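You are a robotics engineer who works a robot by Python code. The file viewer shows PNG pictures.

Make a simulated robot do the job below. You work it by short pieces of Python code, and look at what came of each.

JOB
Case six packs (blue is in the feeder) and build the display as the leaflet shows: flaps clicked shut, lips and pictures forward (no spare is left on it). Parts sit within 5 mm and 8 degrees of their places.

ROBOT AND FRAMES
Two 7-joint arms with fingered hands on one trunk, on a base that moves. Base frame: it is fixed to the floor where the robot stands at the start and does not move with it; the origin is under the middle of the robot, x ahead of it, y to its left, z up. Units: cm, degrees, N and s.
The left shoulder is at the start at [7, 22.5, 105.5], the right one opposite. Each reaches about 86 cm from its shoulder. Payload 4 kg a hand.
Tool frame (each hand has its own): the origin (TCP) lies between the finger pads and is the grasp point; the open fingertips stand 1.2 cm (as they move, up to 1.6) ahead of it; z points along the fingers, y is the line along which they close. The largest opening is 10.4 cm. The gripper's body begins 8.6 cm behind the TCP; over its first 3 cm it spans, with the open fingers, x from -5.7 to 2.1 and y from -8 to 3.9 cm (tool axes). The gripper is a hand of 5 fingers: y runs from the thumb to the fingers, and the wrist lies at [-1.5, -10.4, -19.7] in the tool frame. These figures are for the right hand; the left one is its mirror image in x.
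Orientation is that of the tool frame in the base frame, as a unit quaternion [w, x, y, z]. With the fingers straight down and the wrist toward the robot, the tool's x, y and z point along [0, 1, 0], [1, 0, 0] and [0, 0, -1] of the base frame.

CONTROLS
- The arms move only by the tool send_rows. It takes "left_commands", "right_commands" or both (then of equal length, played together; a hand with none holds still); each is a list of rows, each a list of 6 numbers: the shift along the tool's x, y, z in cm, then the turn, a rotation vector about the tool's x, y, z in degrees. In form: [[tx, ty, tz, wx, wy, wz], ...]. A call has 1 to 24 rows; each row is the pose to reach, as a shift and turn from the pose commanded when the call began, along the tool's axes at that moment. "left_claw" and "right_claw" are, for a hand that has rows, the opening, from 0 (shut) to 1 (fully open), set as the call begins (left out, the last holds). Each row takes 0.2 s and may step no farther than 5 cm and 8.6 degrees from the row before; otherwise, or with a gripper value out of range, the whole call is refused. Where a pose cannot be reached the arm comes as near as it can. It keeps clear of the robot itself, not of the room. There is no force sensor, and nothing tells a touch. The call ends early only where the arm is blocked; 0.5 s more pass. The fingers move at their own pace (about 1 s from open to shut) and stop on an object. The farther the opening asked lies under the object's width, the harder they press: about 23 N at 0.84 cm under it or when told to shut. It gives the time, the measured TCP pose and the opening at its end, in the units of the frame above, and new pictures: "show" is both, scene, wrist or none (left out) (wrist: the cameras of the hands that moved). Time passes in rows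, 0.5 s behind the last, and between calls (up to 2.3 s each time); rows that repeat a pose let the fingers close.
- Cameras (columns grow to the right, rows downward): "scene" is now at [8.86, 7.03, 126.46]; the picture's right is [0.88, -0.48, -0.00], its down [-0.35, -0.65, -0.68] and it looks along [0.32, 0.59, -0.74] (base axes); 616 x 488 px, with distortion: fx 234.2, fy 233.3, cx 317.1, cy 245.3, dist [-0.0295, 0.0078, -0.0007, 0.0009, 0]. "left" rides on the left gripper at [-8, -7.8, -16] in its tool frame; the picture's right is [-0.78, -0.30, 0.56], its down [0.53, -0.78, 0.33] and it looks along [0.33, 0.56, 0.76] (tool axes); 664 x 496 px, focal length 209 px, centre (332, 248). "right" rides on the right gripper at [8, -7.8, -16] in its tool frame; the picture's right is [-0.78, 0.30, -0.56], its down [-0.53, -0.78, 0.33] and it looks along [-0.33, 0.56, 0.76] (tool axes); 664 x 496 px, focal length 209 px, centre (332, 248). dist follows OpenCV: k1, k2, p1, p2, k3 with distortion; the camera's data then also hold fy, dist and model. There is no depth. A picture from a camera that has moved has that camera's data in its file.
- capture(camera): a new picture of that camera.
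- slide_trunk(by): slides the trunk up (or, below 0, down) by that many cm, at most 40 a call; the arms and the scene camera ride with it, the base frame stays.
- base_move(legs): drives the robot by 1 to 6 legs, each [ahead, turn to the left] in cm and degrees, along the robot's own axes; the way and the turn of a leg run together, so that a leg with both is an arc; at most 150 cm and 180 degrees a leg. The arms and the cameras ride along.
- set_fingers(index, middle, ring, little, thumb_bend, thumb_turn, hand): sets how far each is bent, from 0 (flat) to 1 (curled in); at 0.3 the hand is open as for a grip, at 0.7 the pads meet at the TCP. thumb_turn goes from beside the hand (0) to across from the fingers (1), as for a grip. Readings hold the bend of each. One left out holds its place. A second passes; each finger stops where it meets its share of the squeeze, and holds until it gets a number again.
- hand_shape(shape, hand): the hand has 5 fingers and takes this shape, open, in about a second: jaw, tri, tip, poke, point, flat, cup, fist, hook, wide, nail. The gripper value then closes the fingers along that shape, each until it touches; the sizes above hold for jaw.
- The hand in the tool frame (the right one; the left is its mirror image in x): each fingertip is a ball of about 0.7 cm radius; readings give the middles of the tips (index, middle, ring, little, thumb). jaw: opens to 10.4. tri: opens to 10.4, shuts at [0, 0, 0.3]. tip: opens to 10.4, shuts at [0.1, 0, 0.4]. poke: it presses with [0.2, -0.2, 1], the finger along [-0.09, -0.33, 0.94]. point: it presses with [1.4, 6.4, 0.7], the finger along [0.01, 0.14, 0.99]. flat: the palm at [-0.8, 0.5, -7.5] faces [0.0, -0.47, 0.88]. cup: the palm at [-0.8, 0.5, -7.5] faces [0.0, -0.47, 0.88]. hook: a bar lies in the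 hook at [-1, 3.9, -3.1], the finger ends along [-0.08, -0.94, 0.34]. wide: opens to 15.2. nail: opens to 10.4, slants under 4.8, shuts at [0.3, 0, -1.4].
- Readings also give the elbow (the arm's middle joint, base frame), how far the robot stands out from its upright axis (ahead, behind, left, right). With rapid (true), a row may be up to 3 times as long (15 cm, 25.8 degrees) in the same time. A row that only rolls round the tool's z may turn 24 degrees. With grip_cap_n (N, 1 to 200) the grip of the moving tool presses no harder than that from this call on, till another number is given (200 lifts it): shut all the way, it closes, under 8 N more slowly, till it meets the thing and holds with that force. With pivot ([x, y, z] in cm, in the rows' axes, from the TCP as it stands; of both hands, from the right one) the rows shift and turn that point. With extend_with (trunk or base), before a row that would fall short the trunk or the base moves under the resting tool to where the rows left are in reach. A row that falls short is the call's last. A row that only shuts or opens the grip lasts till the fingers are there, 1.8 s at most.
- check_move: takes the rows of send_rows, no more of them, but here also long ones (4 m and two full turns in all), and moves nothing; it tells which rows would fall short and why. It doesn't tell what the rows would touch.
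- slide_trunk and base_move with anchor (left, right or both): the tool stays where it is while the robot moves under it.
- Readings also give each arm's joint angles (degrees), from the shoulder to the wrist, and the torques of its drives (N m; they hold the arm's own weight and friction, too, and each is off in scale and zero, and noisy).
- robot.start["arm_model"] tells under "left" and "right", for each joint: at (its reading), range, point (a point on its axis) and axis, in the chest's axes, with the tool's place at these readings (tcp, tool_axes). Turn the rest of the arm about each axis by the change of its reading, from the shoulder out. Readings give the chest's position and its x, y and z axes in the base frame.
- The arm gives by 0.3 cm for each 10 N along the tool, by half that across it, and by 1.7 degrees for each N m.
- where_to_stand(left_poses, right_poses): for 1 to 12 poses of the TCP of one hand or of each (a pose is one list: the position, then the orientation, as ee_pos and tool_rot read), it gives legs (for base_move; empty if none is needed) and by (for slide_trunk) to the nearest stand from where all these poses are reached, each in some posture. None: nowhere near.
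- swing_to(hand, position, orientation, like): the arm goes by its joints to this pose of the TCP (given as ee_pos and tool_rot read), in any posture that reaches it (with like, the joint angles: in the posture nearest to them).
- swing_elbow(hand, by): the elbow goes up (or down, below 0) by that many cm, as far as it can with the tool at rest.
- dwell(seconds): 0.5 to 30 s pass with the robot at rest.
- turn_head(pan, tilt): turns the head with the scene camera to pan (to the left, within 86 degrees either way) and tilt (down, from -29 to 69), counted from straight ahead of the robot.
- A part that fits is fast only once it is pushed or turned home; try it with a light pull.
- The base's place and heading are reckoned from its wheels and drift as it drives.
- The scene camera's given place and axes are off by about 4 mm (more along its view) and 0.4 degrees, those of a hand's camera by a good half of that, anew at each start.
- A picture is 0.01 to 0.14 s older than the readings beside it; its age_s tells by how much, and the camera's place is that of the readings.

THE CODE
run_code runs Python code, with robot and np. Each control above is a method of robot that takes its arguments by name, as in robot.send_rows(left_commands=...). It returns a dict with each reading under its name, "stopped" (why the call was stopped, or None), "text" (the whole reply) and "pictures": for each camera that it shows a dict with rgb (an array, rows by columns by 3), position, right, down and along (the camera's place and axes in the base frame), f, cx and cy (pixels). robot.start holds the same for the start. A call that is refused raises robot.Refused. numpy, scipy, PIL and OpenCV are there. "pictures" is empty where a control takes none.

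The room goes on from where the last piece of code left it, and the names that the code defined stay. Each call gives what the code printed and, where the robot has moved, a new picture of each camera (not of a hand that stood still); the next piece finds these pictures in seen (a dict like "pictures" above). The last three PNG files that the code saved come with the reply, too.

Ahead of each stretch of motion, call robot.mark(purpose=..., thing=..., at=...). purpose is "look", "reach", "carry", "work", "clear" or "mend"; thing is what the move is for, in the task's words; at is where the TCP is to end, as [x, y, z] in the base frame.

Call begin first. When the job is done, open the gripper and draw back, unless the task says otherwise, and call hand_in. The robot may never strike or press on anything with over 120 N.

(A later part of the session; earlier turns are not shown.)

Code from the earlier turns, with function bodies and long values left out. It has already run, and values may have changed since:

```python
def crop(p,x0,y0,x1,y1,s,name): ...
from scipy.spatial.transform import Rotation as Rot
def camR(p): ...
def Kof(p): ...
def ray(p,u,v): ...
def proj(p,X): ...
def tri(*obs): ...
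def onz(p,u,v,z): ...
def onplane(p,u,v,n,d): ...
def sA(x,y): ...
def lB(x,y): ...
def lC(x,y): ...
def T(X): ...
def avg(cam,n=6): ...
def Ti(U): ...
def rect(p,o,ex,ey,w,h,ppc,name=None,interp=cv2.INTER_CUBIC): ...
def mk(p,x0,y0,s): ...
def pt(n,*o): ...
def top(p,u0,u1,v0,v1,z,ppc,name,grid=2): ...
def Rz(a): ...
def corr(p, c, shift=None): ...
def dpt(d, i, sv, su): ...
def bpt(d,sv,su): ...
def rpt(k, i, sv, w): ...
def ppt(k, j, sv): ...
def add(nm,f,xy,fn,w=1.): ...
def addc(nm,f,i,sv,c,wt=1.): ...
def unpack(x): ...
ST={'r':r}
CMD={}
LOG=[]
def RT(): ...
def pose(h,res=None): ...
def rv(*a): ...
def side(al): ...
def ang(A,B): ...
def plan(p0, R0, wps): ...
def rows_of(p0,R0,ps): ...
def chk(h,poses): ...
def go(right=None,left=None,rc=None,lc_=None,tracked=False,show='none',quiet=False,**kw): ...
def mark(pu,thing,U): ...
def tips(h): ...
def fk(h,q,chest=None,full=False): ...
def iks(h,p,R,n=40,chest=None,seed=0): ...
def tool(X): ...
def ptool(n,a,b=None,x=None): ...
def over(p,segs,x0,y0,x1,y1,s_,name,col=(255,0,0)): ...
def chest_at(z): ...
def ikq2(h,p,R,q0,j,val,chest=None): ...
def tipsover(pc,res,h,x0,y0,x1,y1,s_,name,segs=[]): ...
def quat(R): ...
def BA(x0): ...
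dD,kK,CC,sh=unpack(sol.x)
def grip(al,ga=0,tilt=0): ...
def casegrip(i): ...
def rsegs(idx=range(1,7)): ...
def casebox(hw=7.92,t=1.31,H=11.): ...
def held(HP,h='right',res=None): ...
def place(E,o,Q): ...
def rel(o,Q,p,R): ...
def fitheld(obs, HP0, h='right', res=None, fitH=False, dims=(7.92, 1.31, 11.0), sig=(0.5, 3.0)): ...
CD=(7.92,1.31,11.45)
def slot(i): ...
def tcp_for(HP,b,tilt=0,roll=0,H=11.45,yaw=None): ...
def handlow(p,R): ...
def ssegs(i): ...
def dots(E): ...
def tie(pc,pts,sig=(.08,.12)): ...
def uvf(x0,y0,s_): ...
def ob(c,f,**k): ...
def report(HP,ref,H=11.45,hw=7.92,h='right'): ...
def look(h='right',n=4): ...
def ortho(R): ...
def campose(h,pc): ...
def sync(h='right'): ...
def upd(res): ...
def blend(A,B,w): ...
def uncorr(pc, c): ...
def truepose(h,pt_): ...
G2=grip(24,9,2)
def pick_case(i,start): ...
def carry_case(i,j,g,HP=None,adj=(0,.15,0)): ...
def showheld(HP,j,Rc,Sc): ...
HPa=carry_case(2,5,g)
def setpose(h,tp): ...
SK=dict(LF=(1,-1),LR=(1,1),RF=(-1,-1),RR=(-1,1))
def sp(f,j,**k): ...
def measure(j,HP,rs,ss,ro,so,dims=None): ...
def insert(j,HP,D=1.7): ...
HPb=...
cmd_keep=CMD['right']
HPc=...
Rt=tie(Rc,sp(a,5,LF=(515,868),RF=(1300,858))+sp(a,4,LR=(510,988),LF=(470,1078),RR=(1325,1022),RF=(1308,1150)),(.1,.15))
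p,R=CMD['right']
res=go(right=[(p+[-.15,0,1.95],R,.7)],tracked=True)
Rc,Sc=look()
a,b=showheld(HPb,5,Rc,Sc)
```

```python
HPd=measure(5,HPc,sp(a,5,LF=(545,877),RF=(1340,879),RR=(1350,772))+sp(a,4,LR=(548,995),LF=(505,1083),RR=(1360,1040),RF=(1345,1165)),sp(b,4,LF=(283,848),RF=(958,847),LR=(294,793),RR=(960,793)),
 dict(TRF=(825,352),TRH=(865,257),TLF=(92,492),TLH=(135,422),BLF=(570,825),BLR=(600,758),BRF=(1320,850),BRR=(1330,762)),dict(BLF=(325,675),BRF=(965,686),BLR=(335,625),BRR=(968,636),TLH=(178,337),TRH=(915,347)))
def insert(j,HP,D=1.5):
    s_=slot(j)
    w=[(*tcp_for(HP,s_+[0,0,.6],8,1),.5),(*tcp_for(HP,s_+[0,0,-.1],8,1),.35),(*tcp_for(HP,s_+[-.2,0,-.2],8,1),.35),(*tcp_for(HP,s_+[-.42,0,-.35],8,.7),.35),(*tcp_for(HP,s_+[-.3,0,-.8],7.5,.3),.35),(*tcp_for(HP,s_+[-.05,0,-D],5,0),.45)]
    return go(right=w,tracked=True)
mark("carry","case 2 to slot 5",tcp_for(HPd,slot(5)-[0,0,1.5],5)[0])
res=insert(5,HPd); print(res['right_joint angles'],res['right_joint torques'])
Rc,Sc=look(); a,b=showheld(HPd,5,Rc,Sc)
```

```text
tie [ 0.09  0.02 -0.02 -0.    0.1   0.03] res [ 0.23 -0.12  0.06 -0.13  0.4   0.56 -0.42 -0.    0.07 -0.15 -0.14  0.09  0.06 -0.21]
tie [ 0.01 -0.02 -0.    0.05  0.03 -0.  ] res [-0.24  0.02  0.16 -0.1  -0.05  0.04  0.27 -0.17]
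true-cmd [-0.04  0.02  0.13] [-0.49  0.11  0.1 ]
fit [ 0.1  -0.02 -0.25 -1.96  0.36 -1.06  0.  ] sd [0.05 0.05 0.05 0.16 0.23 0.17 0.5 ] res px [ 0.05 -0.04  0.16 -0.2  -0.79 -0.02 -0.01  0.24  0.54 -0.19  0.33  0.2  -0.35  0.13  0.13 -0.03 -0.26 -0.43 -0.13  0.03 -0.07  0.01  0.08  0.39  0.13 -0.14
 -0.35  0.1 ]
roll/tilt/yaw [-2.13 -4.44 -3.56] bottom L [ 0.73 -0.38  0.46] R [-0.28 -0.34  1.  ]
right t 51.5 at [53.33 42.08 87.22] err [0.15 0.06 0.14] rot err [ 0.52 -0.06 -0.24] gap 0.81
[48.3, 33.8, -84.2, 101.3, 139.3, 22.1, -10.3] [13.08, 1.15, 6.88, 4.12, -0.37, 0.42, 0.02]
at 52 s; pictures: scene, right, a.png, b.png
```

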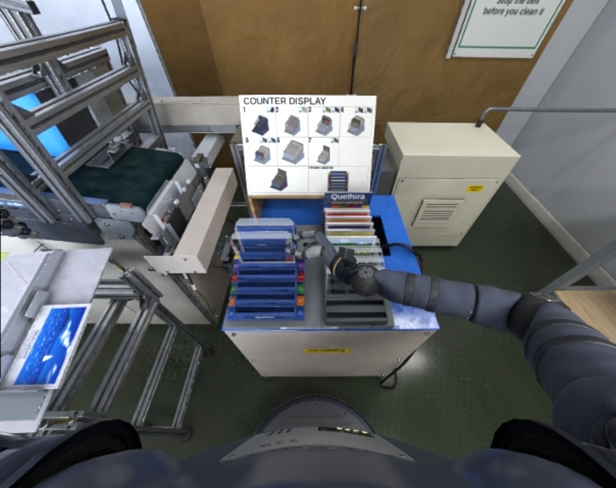

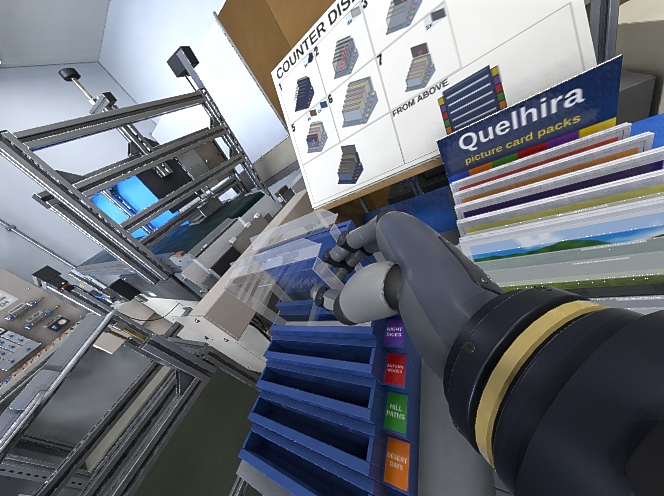

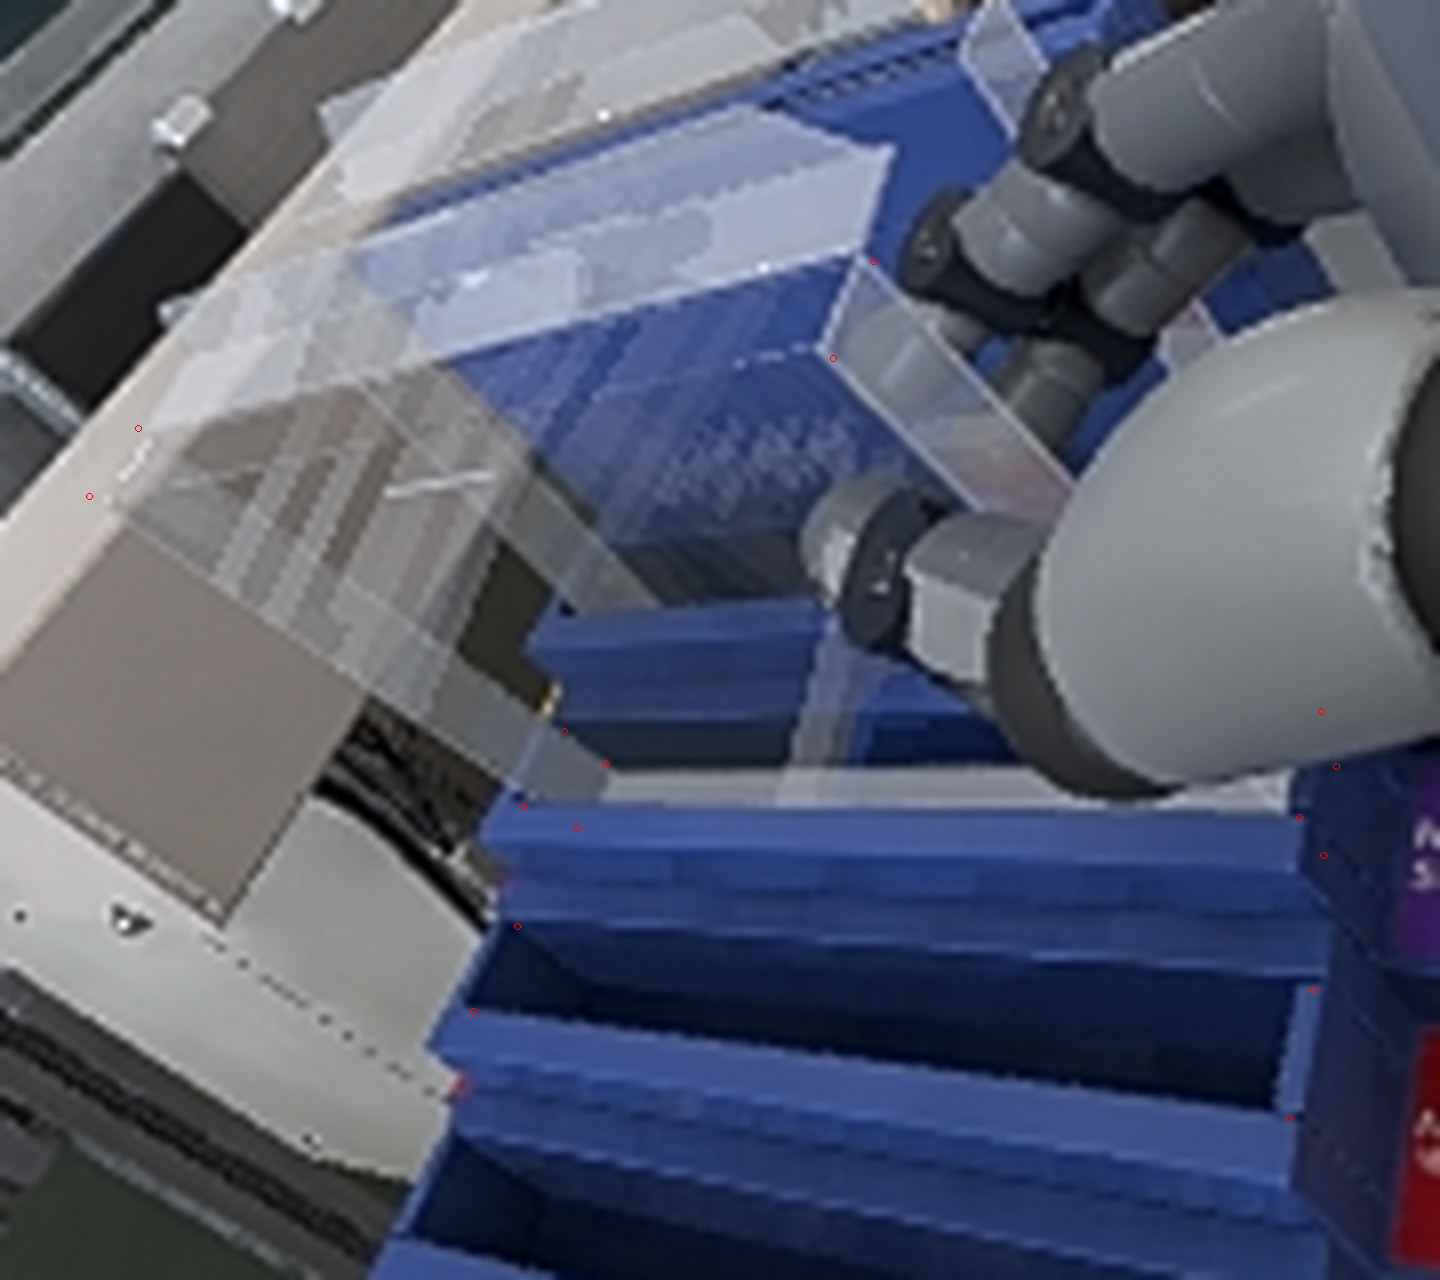

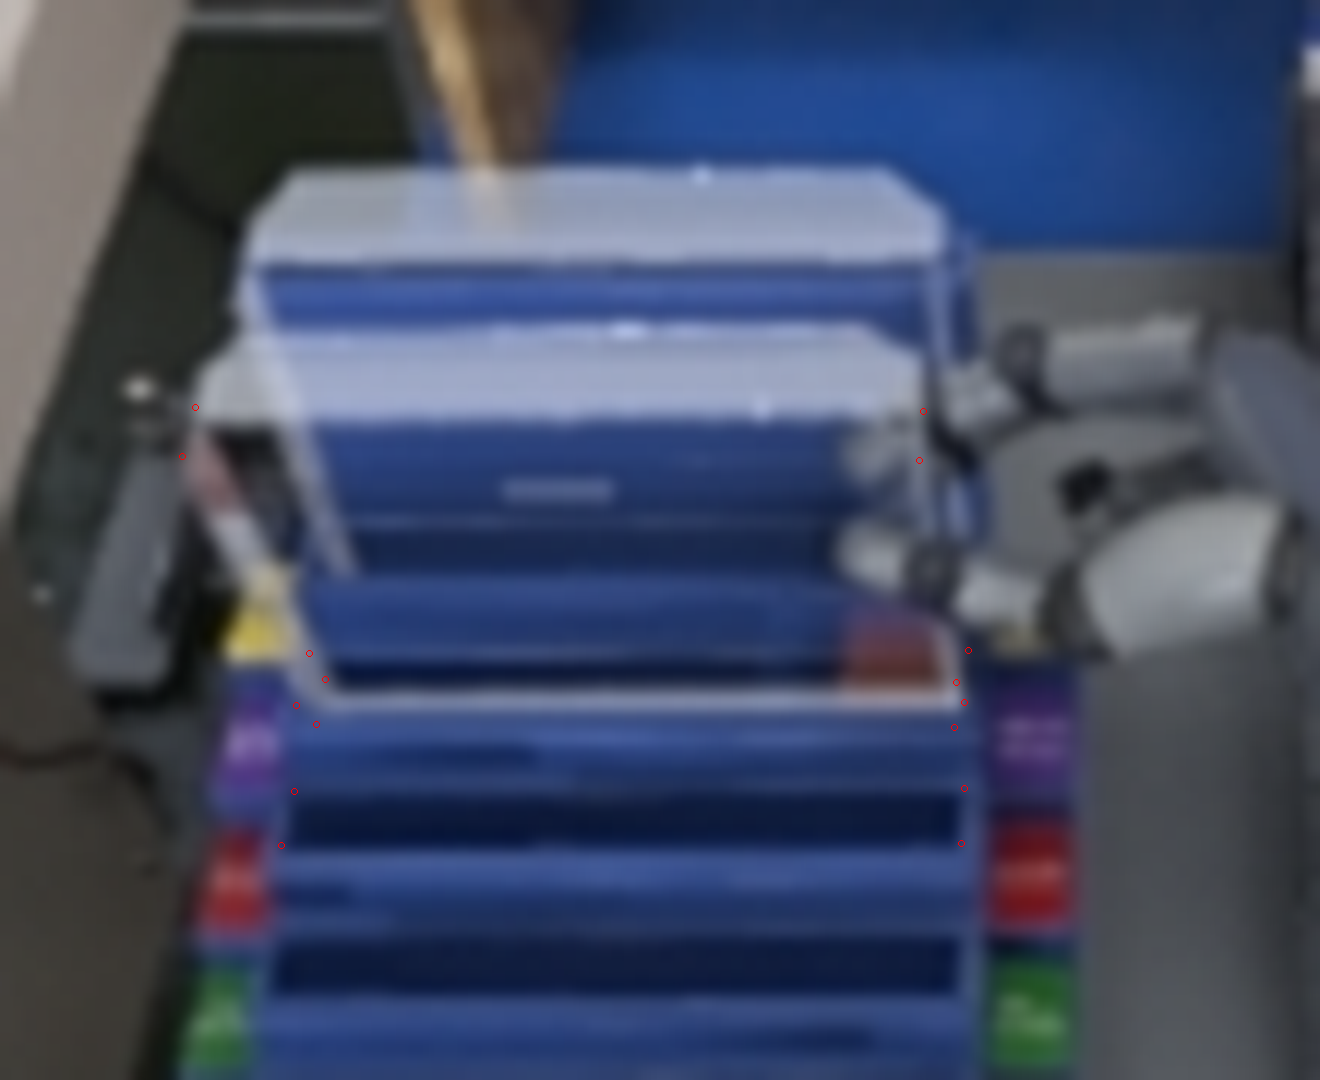

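```python
def release_way():
    p,R=CMD['right']
    return [(p+[-.05,0,0],R,1),(p+[-.1,0,0],R,1),(p+[-.12,0,0],R,1),(p+[-.25,-2.2,.35],R,.8),(p+[-1,-6,3.6],R,2.6)]
def next_case(i):
    p,R=CMD['right']; mark("clear","case %d"%(i-1),p+[-1,-6,3.6])
    uc=kK[0]+(i-1)*kK[4]
    res=go(right=release_way(),rc=.175,tracked=True,quiet=True)
    if res['stopped']: return None,res
    z=max(91.3,CMD['right'][0][2])
    g,res=pick_case(i,[([(CMD['right'][0][0]+uc)/2,30,z],G2,3.5),([uc+.5,17,91],G2,4)])
    print(res['right_joint angles'],tips('right')[[0,1,4]]); return g,res
p,R=CMD['right']; print(chk('right',[(p+[-1,-6,3.6],R),([49,30,91.3],G2),([47,17,91],G2),([47,13,86],G2),([47,13.5,81],G2),([46.3,16.9,81],G2)]))
g,res=next_case(3)
Rc,Sc=look()
tipsover(Rc,res,'right',220,190,400,370,7.5,'a.png',rsegs(range(3,7)))
crop(Sc,215,205,325,295,10,'b.png')
```

```text
every row is in reach
right fingertips at the last pose, as now bent (base frame): [[35.8, 35.7, 81.7], [36.1, 35.1, 80.2], [36.5, 27.9, 81.3], [36.6, 27.0, 80.4], [33.7, 34.8, 81.1]]
right t 59.2 at [46.41 16.71 81.04] err [ 0.1  -0.16 -0.01] rot err [ 0.54 -0.07 -0.37] gap 1.61
[20.0, 68.3, -63.7, 108.2, 62.0, 15.0, 62.9] [[48.06 17.17 81.93]
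 [48.08 16.5  80.26]
 [44.75 17.25 80.75]]
at 59 s; pictures: scene, right, a.png, b.png
```

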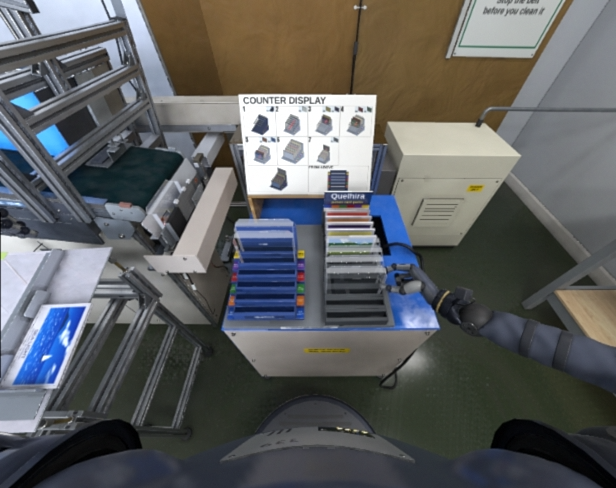

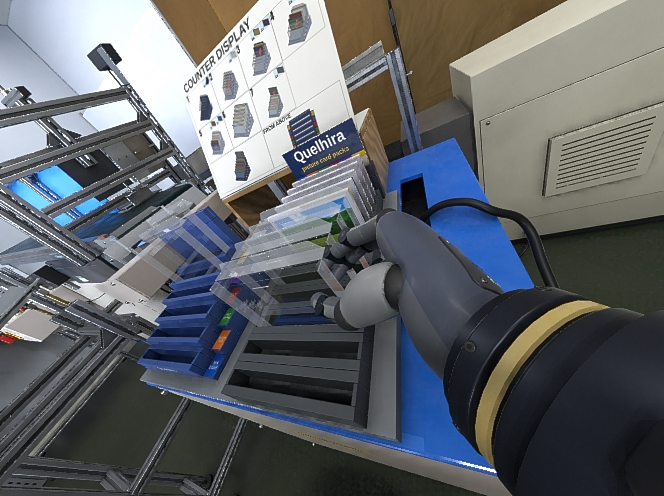

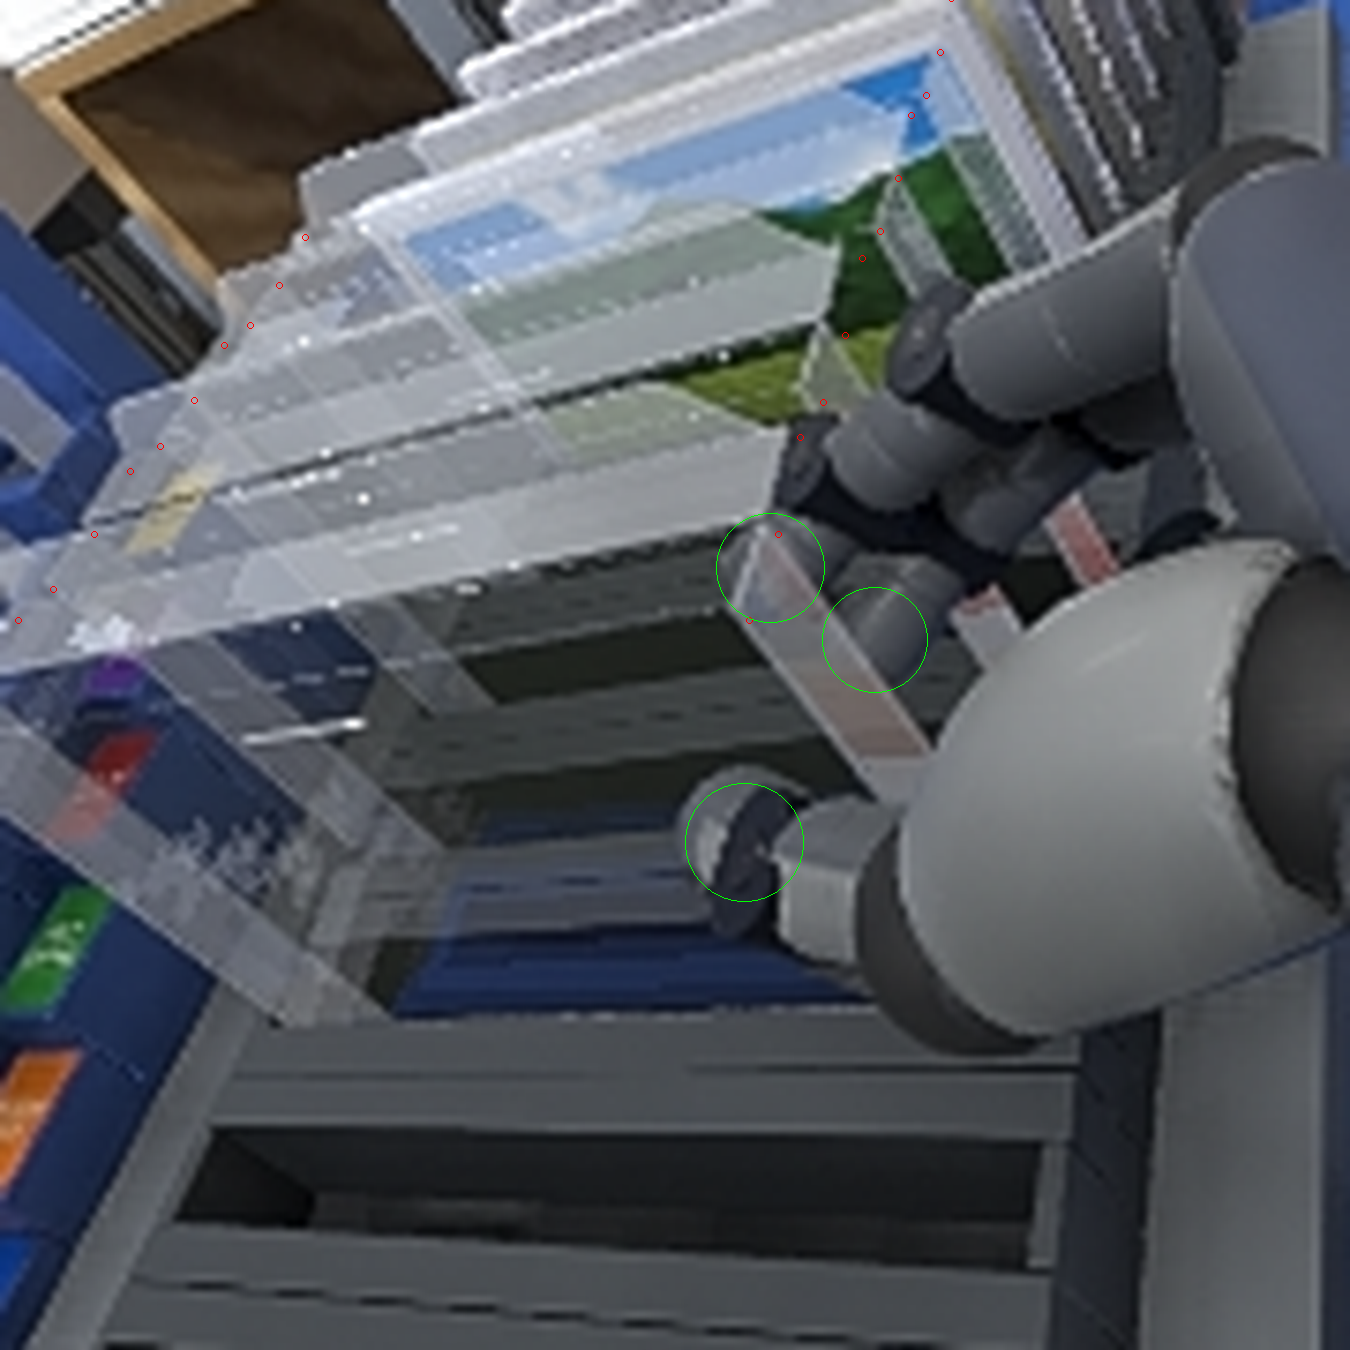

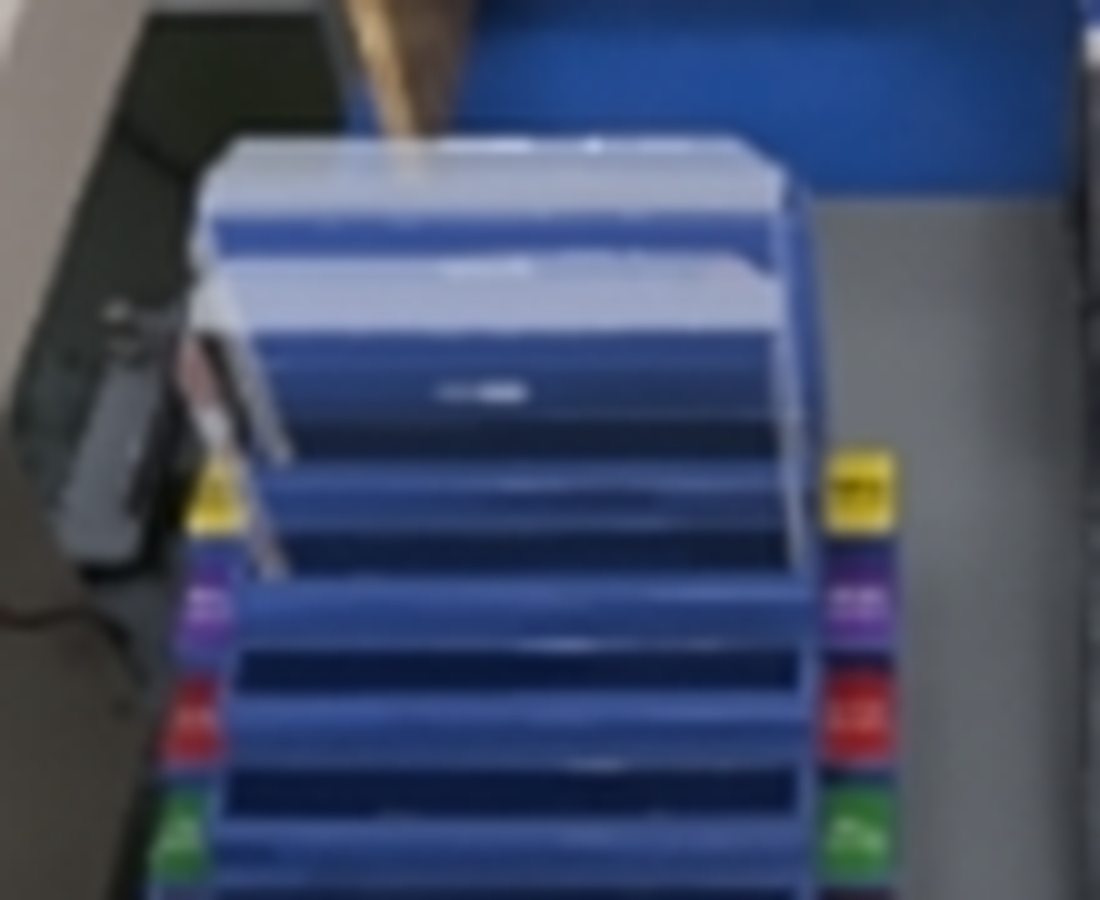

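```python
b=uvf(215,205,10)
St=tie(Sc,sp(b,4,LF=(231,692),RF=(795,692),LR=(238,648),RR=(797,648)))
def casetop(j): return slot(j)+[0,0,8.9]
for j,pts in {5:[(190,330),(780,328)],6:[(203,217),(782,212)]}.items(): print(j,[T(onz(St,*b(*xy),casetop(j)[2]))-casetop(j)-[.655,0,0] for xy in pts])
HPa=carry_case(3,4,g,HP=HPb,adj=(0,.35,0))
Rc,Sc=look(); a,b=showheld(HPa,4,Rc,Sc)
```

```text
tie [ 0.02 -0.02  0.    0.04  0.06 -0.01] res [-0.25  0.15  0.14 -0.08  0.16 -0.02  0.21 -0.25]
5 [array([0.28, 7.66, 0.  ]), array([ 0.24, -8.15,  0.  ])]
6 [array([0.06, 7.66, 0.  ]), array([ 0.13, -8.11,  0.  ])]
right t 65.4 at [49.72 42.13 89.47] err [-0.01  0.13 -0.03] rot err [ 0.28 -0.28 -0.47] gap 0.72
[6.9, 12.9, -33.9, 113.3, 23.0, -31.0, 64.9]
at 65 s; pictures: scene, right, a.png, b.png
```

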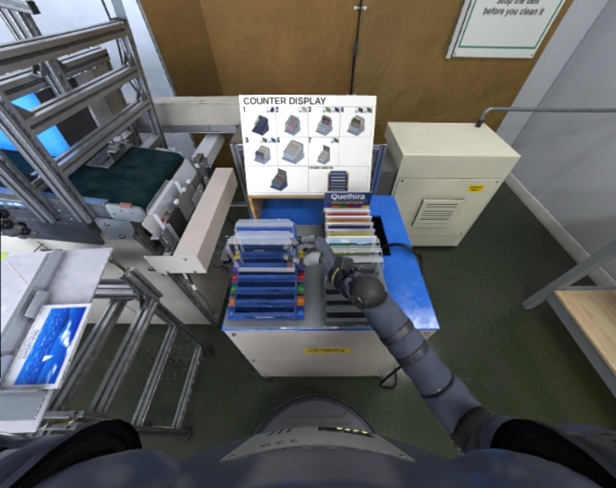

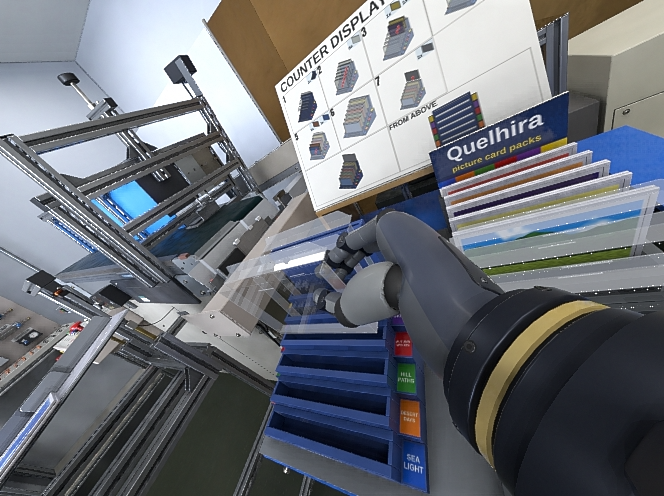

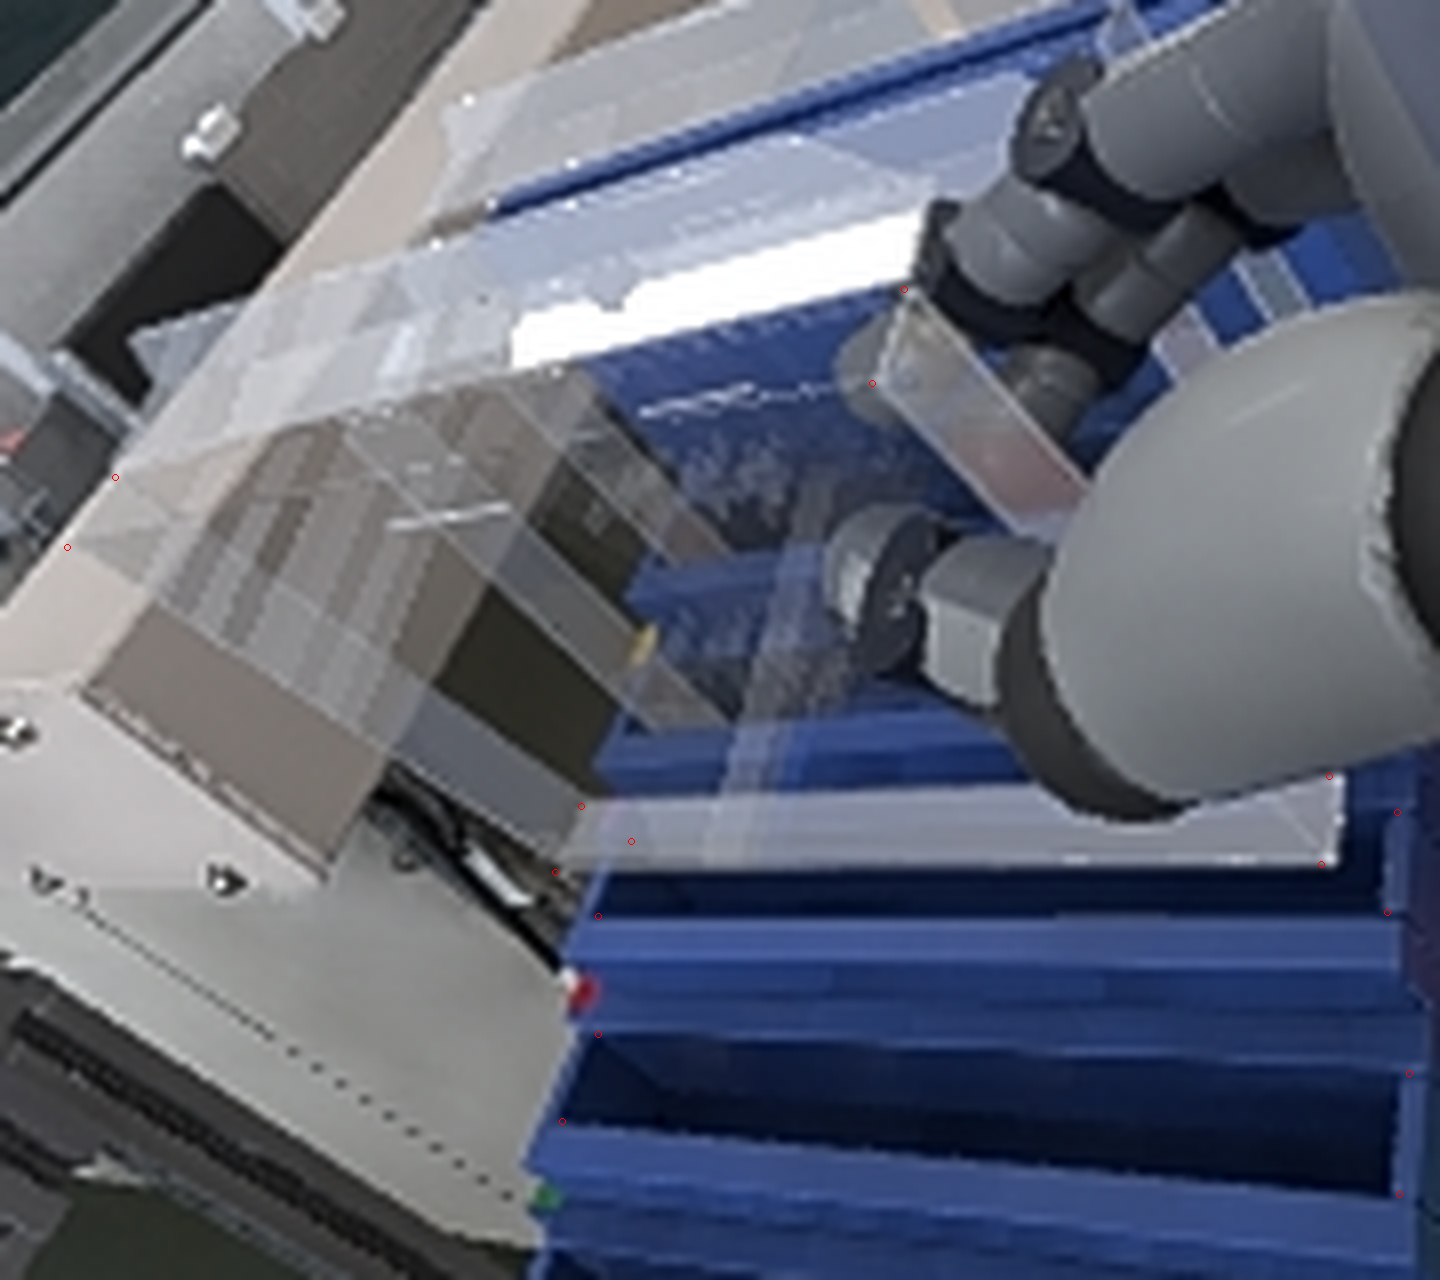

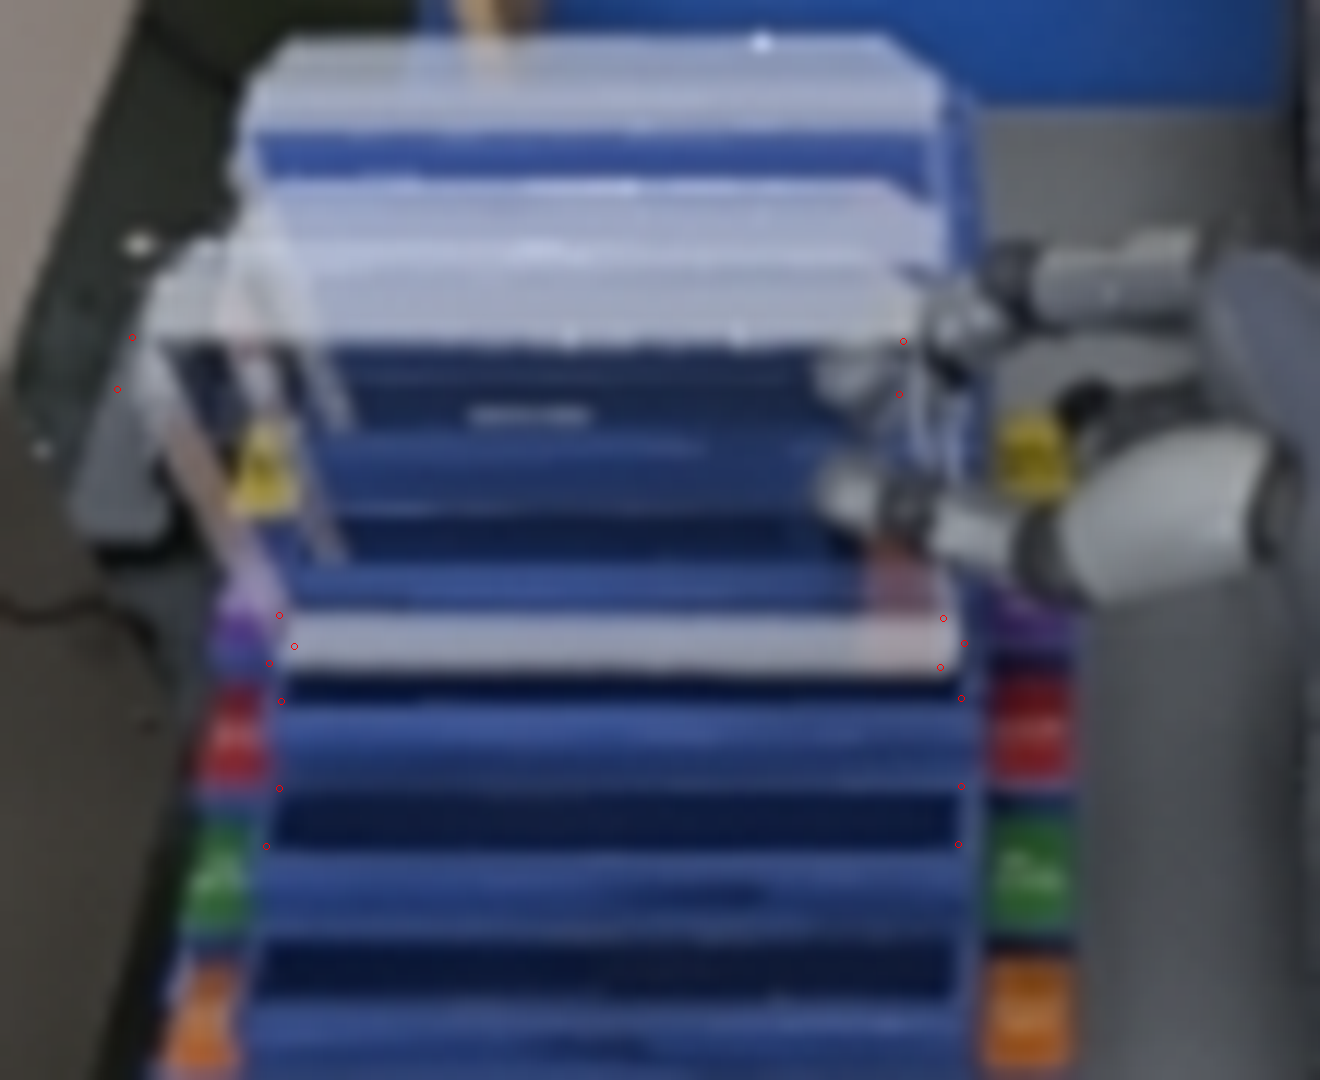

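```python
HPe=measure(4,HPa,sp(a,4,LF=(590,915),RF=(1383,914),RR=(1392,808))+sp(a,3,LR=(592,1032),LF=(555,1120),RR=(1404,1072),RF=(1388,1197)),sp(b,3,LF=(270,851),RF=(957,851),LR=(281,793),RR=(959,792)),
 dict(TRF=(877,385),TRH=(912,287),TLF=(68,545),TLH=(115,472),BLF=(557,870),BLR=(585,803),BRF=(1337,865),BRR=(1346,772)),dict(BLF=(275,672),BRF=(955,675),BLR=(287,615),BRR=(955,618),TLH=(140,342),TRH=(918,347)))
print(handlow(*tcp_for(HPe,slot(4)+[0,0,-1.4],5)))
res=insert(4,HPe,1.4); print(res['right_joint angles'],res['right_joint torques'],LOG[-2]['right_joint torques'])
Rc,Sc=look(); a,b=showheld(HPe,4,Rc,Sc)
```

```text
tie [ 0.06  0.02  0.04 -0.03  0.06 -0.08] res [ 0.28  0.04 -0.24 -0.23 -0.13  0.45 -0.02  0.17  0.04  0.01 -0.23  0.08  0.51 -0.36]
tie [-0.   -0.03 -0.    0.06 -0.01  0.01] res [-0.29  0.02  0.13 -0.21 -0.08  0.02  0.24 -0.12]
true-cmd [-0.05  0.05 -0.01] [ 0.27 -0.19 -0.48]
fit [-0.05 -0.2   0.02 -0.11 -0.5  -0.21  0.  ] sd [0.05 0.05 0.05 0.17 0.24 0.18 0.5 ] res px [ 0.31 -0.25 -0.05 -0.04 -0.19  0.03 -0.05  0.26  0.3  -0.16  0.07 -0.04 -0.52 -0.1  -0.64  0.45  0.61 -0.48 -0.15 -0.28  0.48  0.24  0.11  0.43  0.45  0.11
 -0.09  0.17]
roll/tilt/yaw [ 0.15 -5.19 -0.81] bottom L [-0.   -0.14  1.58] R [-0.23 -0.14  1.52]
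[[50.5, 32.4, 83.9], [46.5, 30.0, 84.4], [48.5, 34.5, 84.6], [51.6, 35.8, 83.6], [43.7, 31.1, 84.6], [40.6, 28.1, 85.6], [36.6, 24.6, 85.3]]
right t 67.9 at [49.93 42.12 86.52] err [ 0.06 -0.08 -0.04] rot err [-0.23  0.22  0.16] gap 0.72
[7.5, 14.6, -35.9, 108.7, 25.6, -26.0, 63.2] [7.63, -1.1, 2.44, 6.91, 0.18, 1.44, 0.1] [7.58, -1.66, 2.24, 6.59, 0.12, 1.51, 0.04]
at 68 s; pictures: scene, right, a.png, b.png
```

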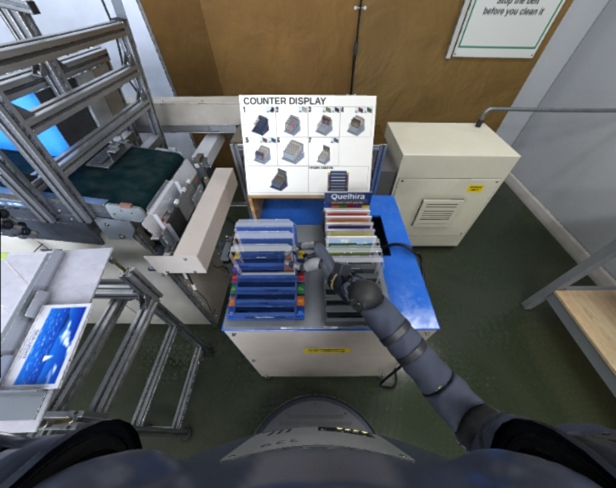

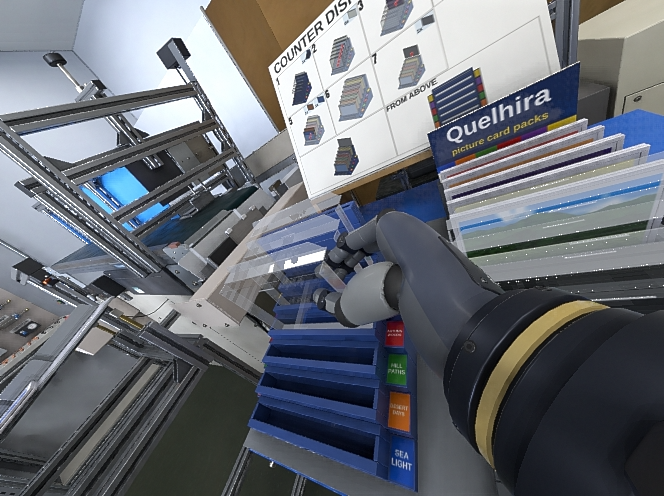

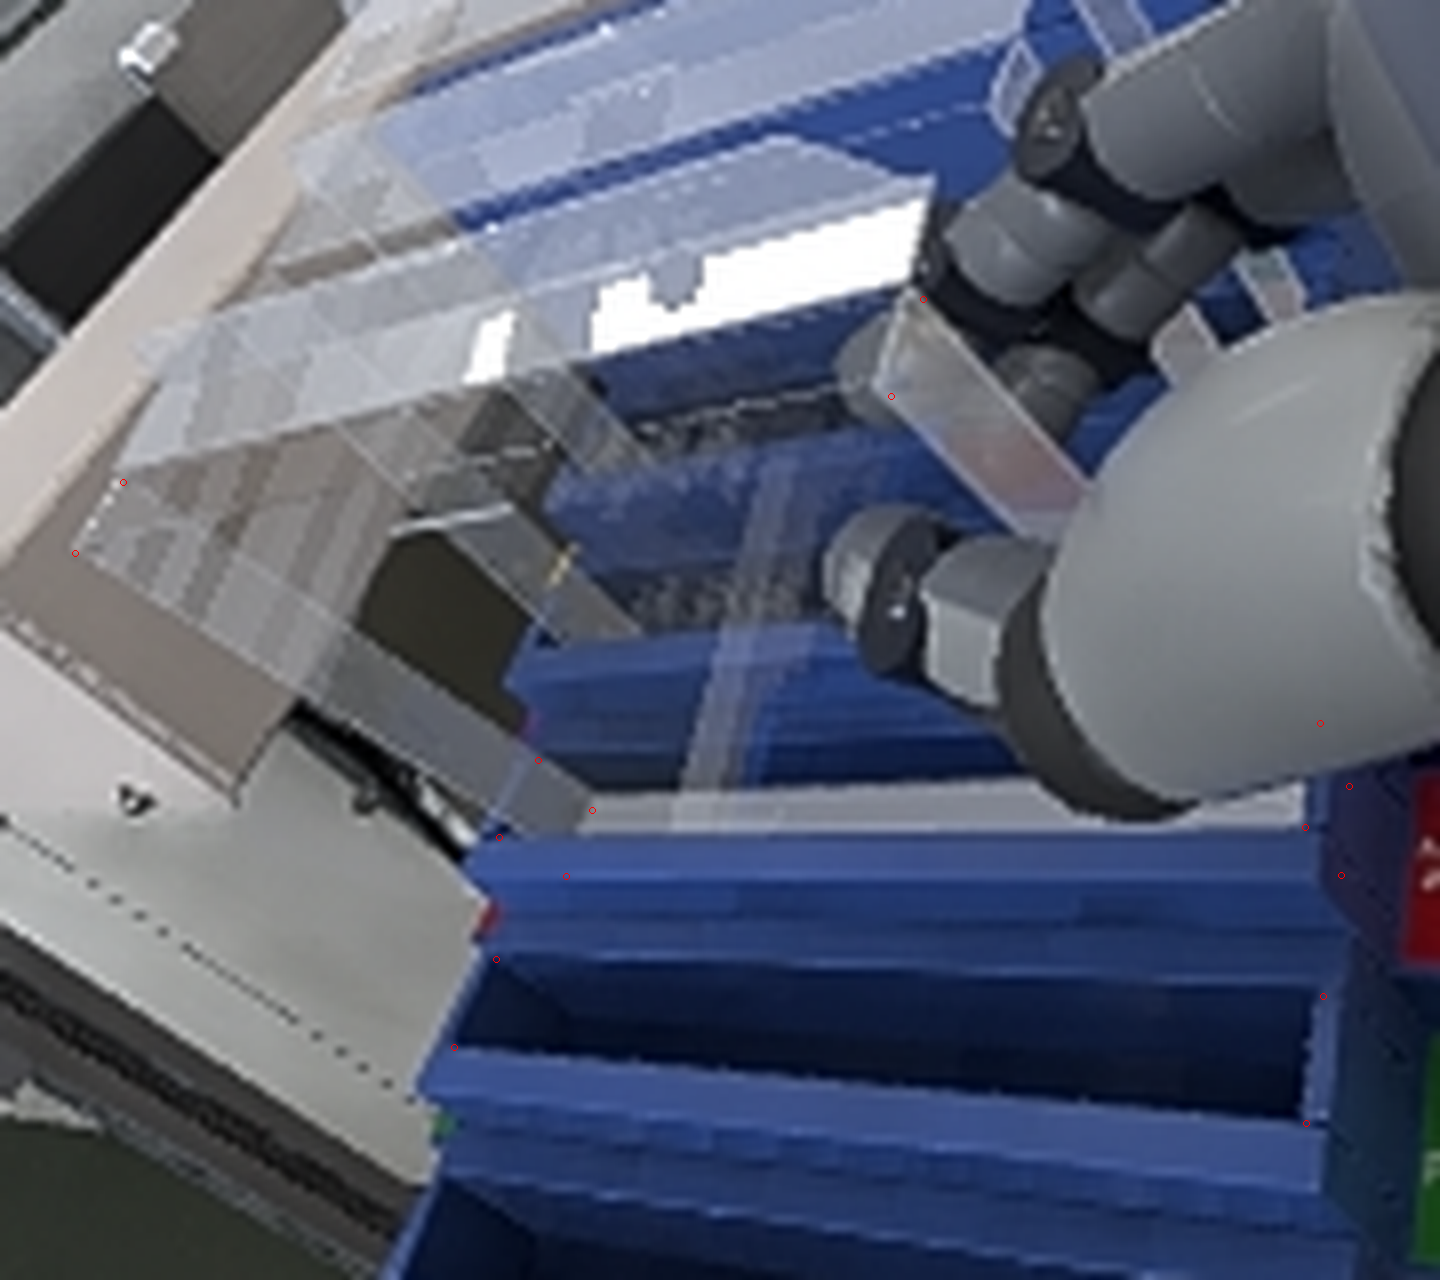

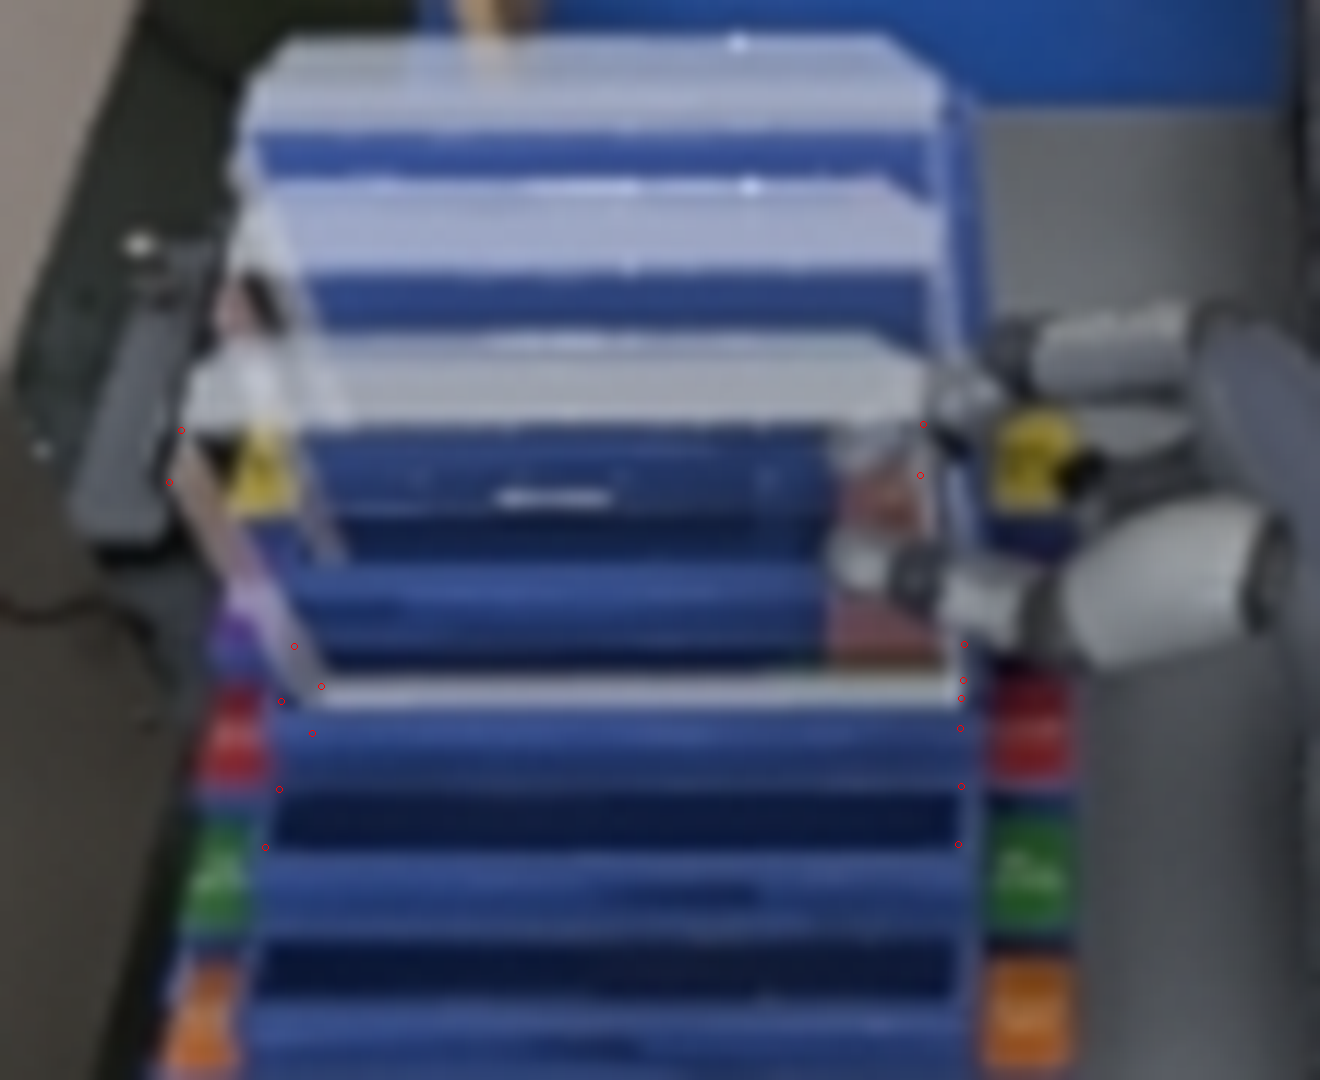

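```python
def pick_case(i,start):
    uc=kK[0]+(i-1)*kK[4]-.015; e=kK[1]-kK[5]
    g=np.array([uc-.3,e+1.0,kK[2]-2.15])
    mark("reach","case %d"%i,g)
    w=start+[([uc+.5,e-3.2,86.5],G2,3.5),([uc+.45,e-2.6,g[2]+.3],G2,2.2),([uc+.35,e-.75,g[2]],G2,.9),(g,G2,.6)]
    return g,go(right=w,tracked=True)
g,res=next_case(4)
Rc,Sc=look()
tipsover(Rc,res,'right',220,190,400,370,7.5,'a.png',rsegs(range(4,7)))
crop(Sc,215,205,325,295,10,'b.png')
```

```text
right t 75.0 at [50.18 17.02 81.05] err [ 0.26 -0.07 -0.  ] rot err [-0.1   0.    0.22] gap 1.68
[-1.2, 47.4, -22.3, 102.2, 110.9, -18.6, -0.9] [[51.97 17.6  81.79]
 [51.87 16.85 80.27]
 [48.55 17.56 80.72]]
at 75 s; pictures: scene, right, a.png, b.png
```

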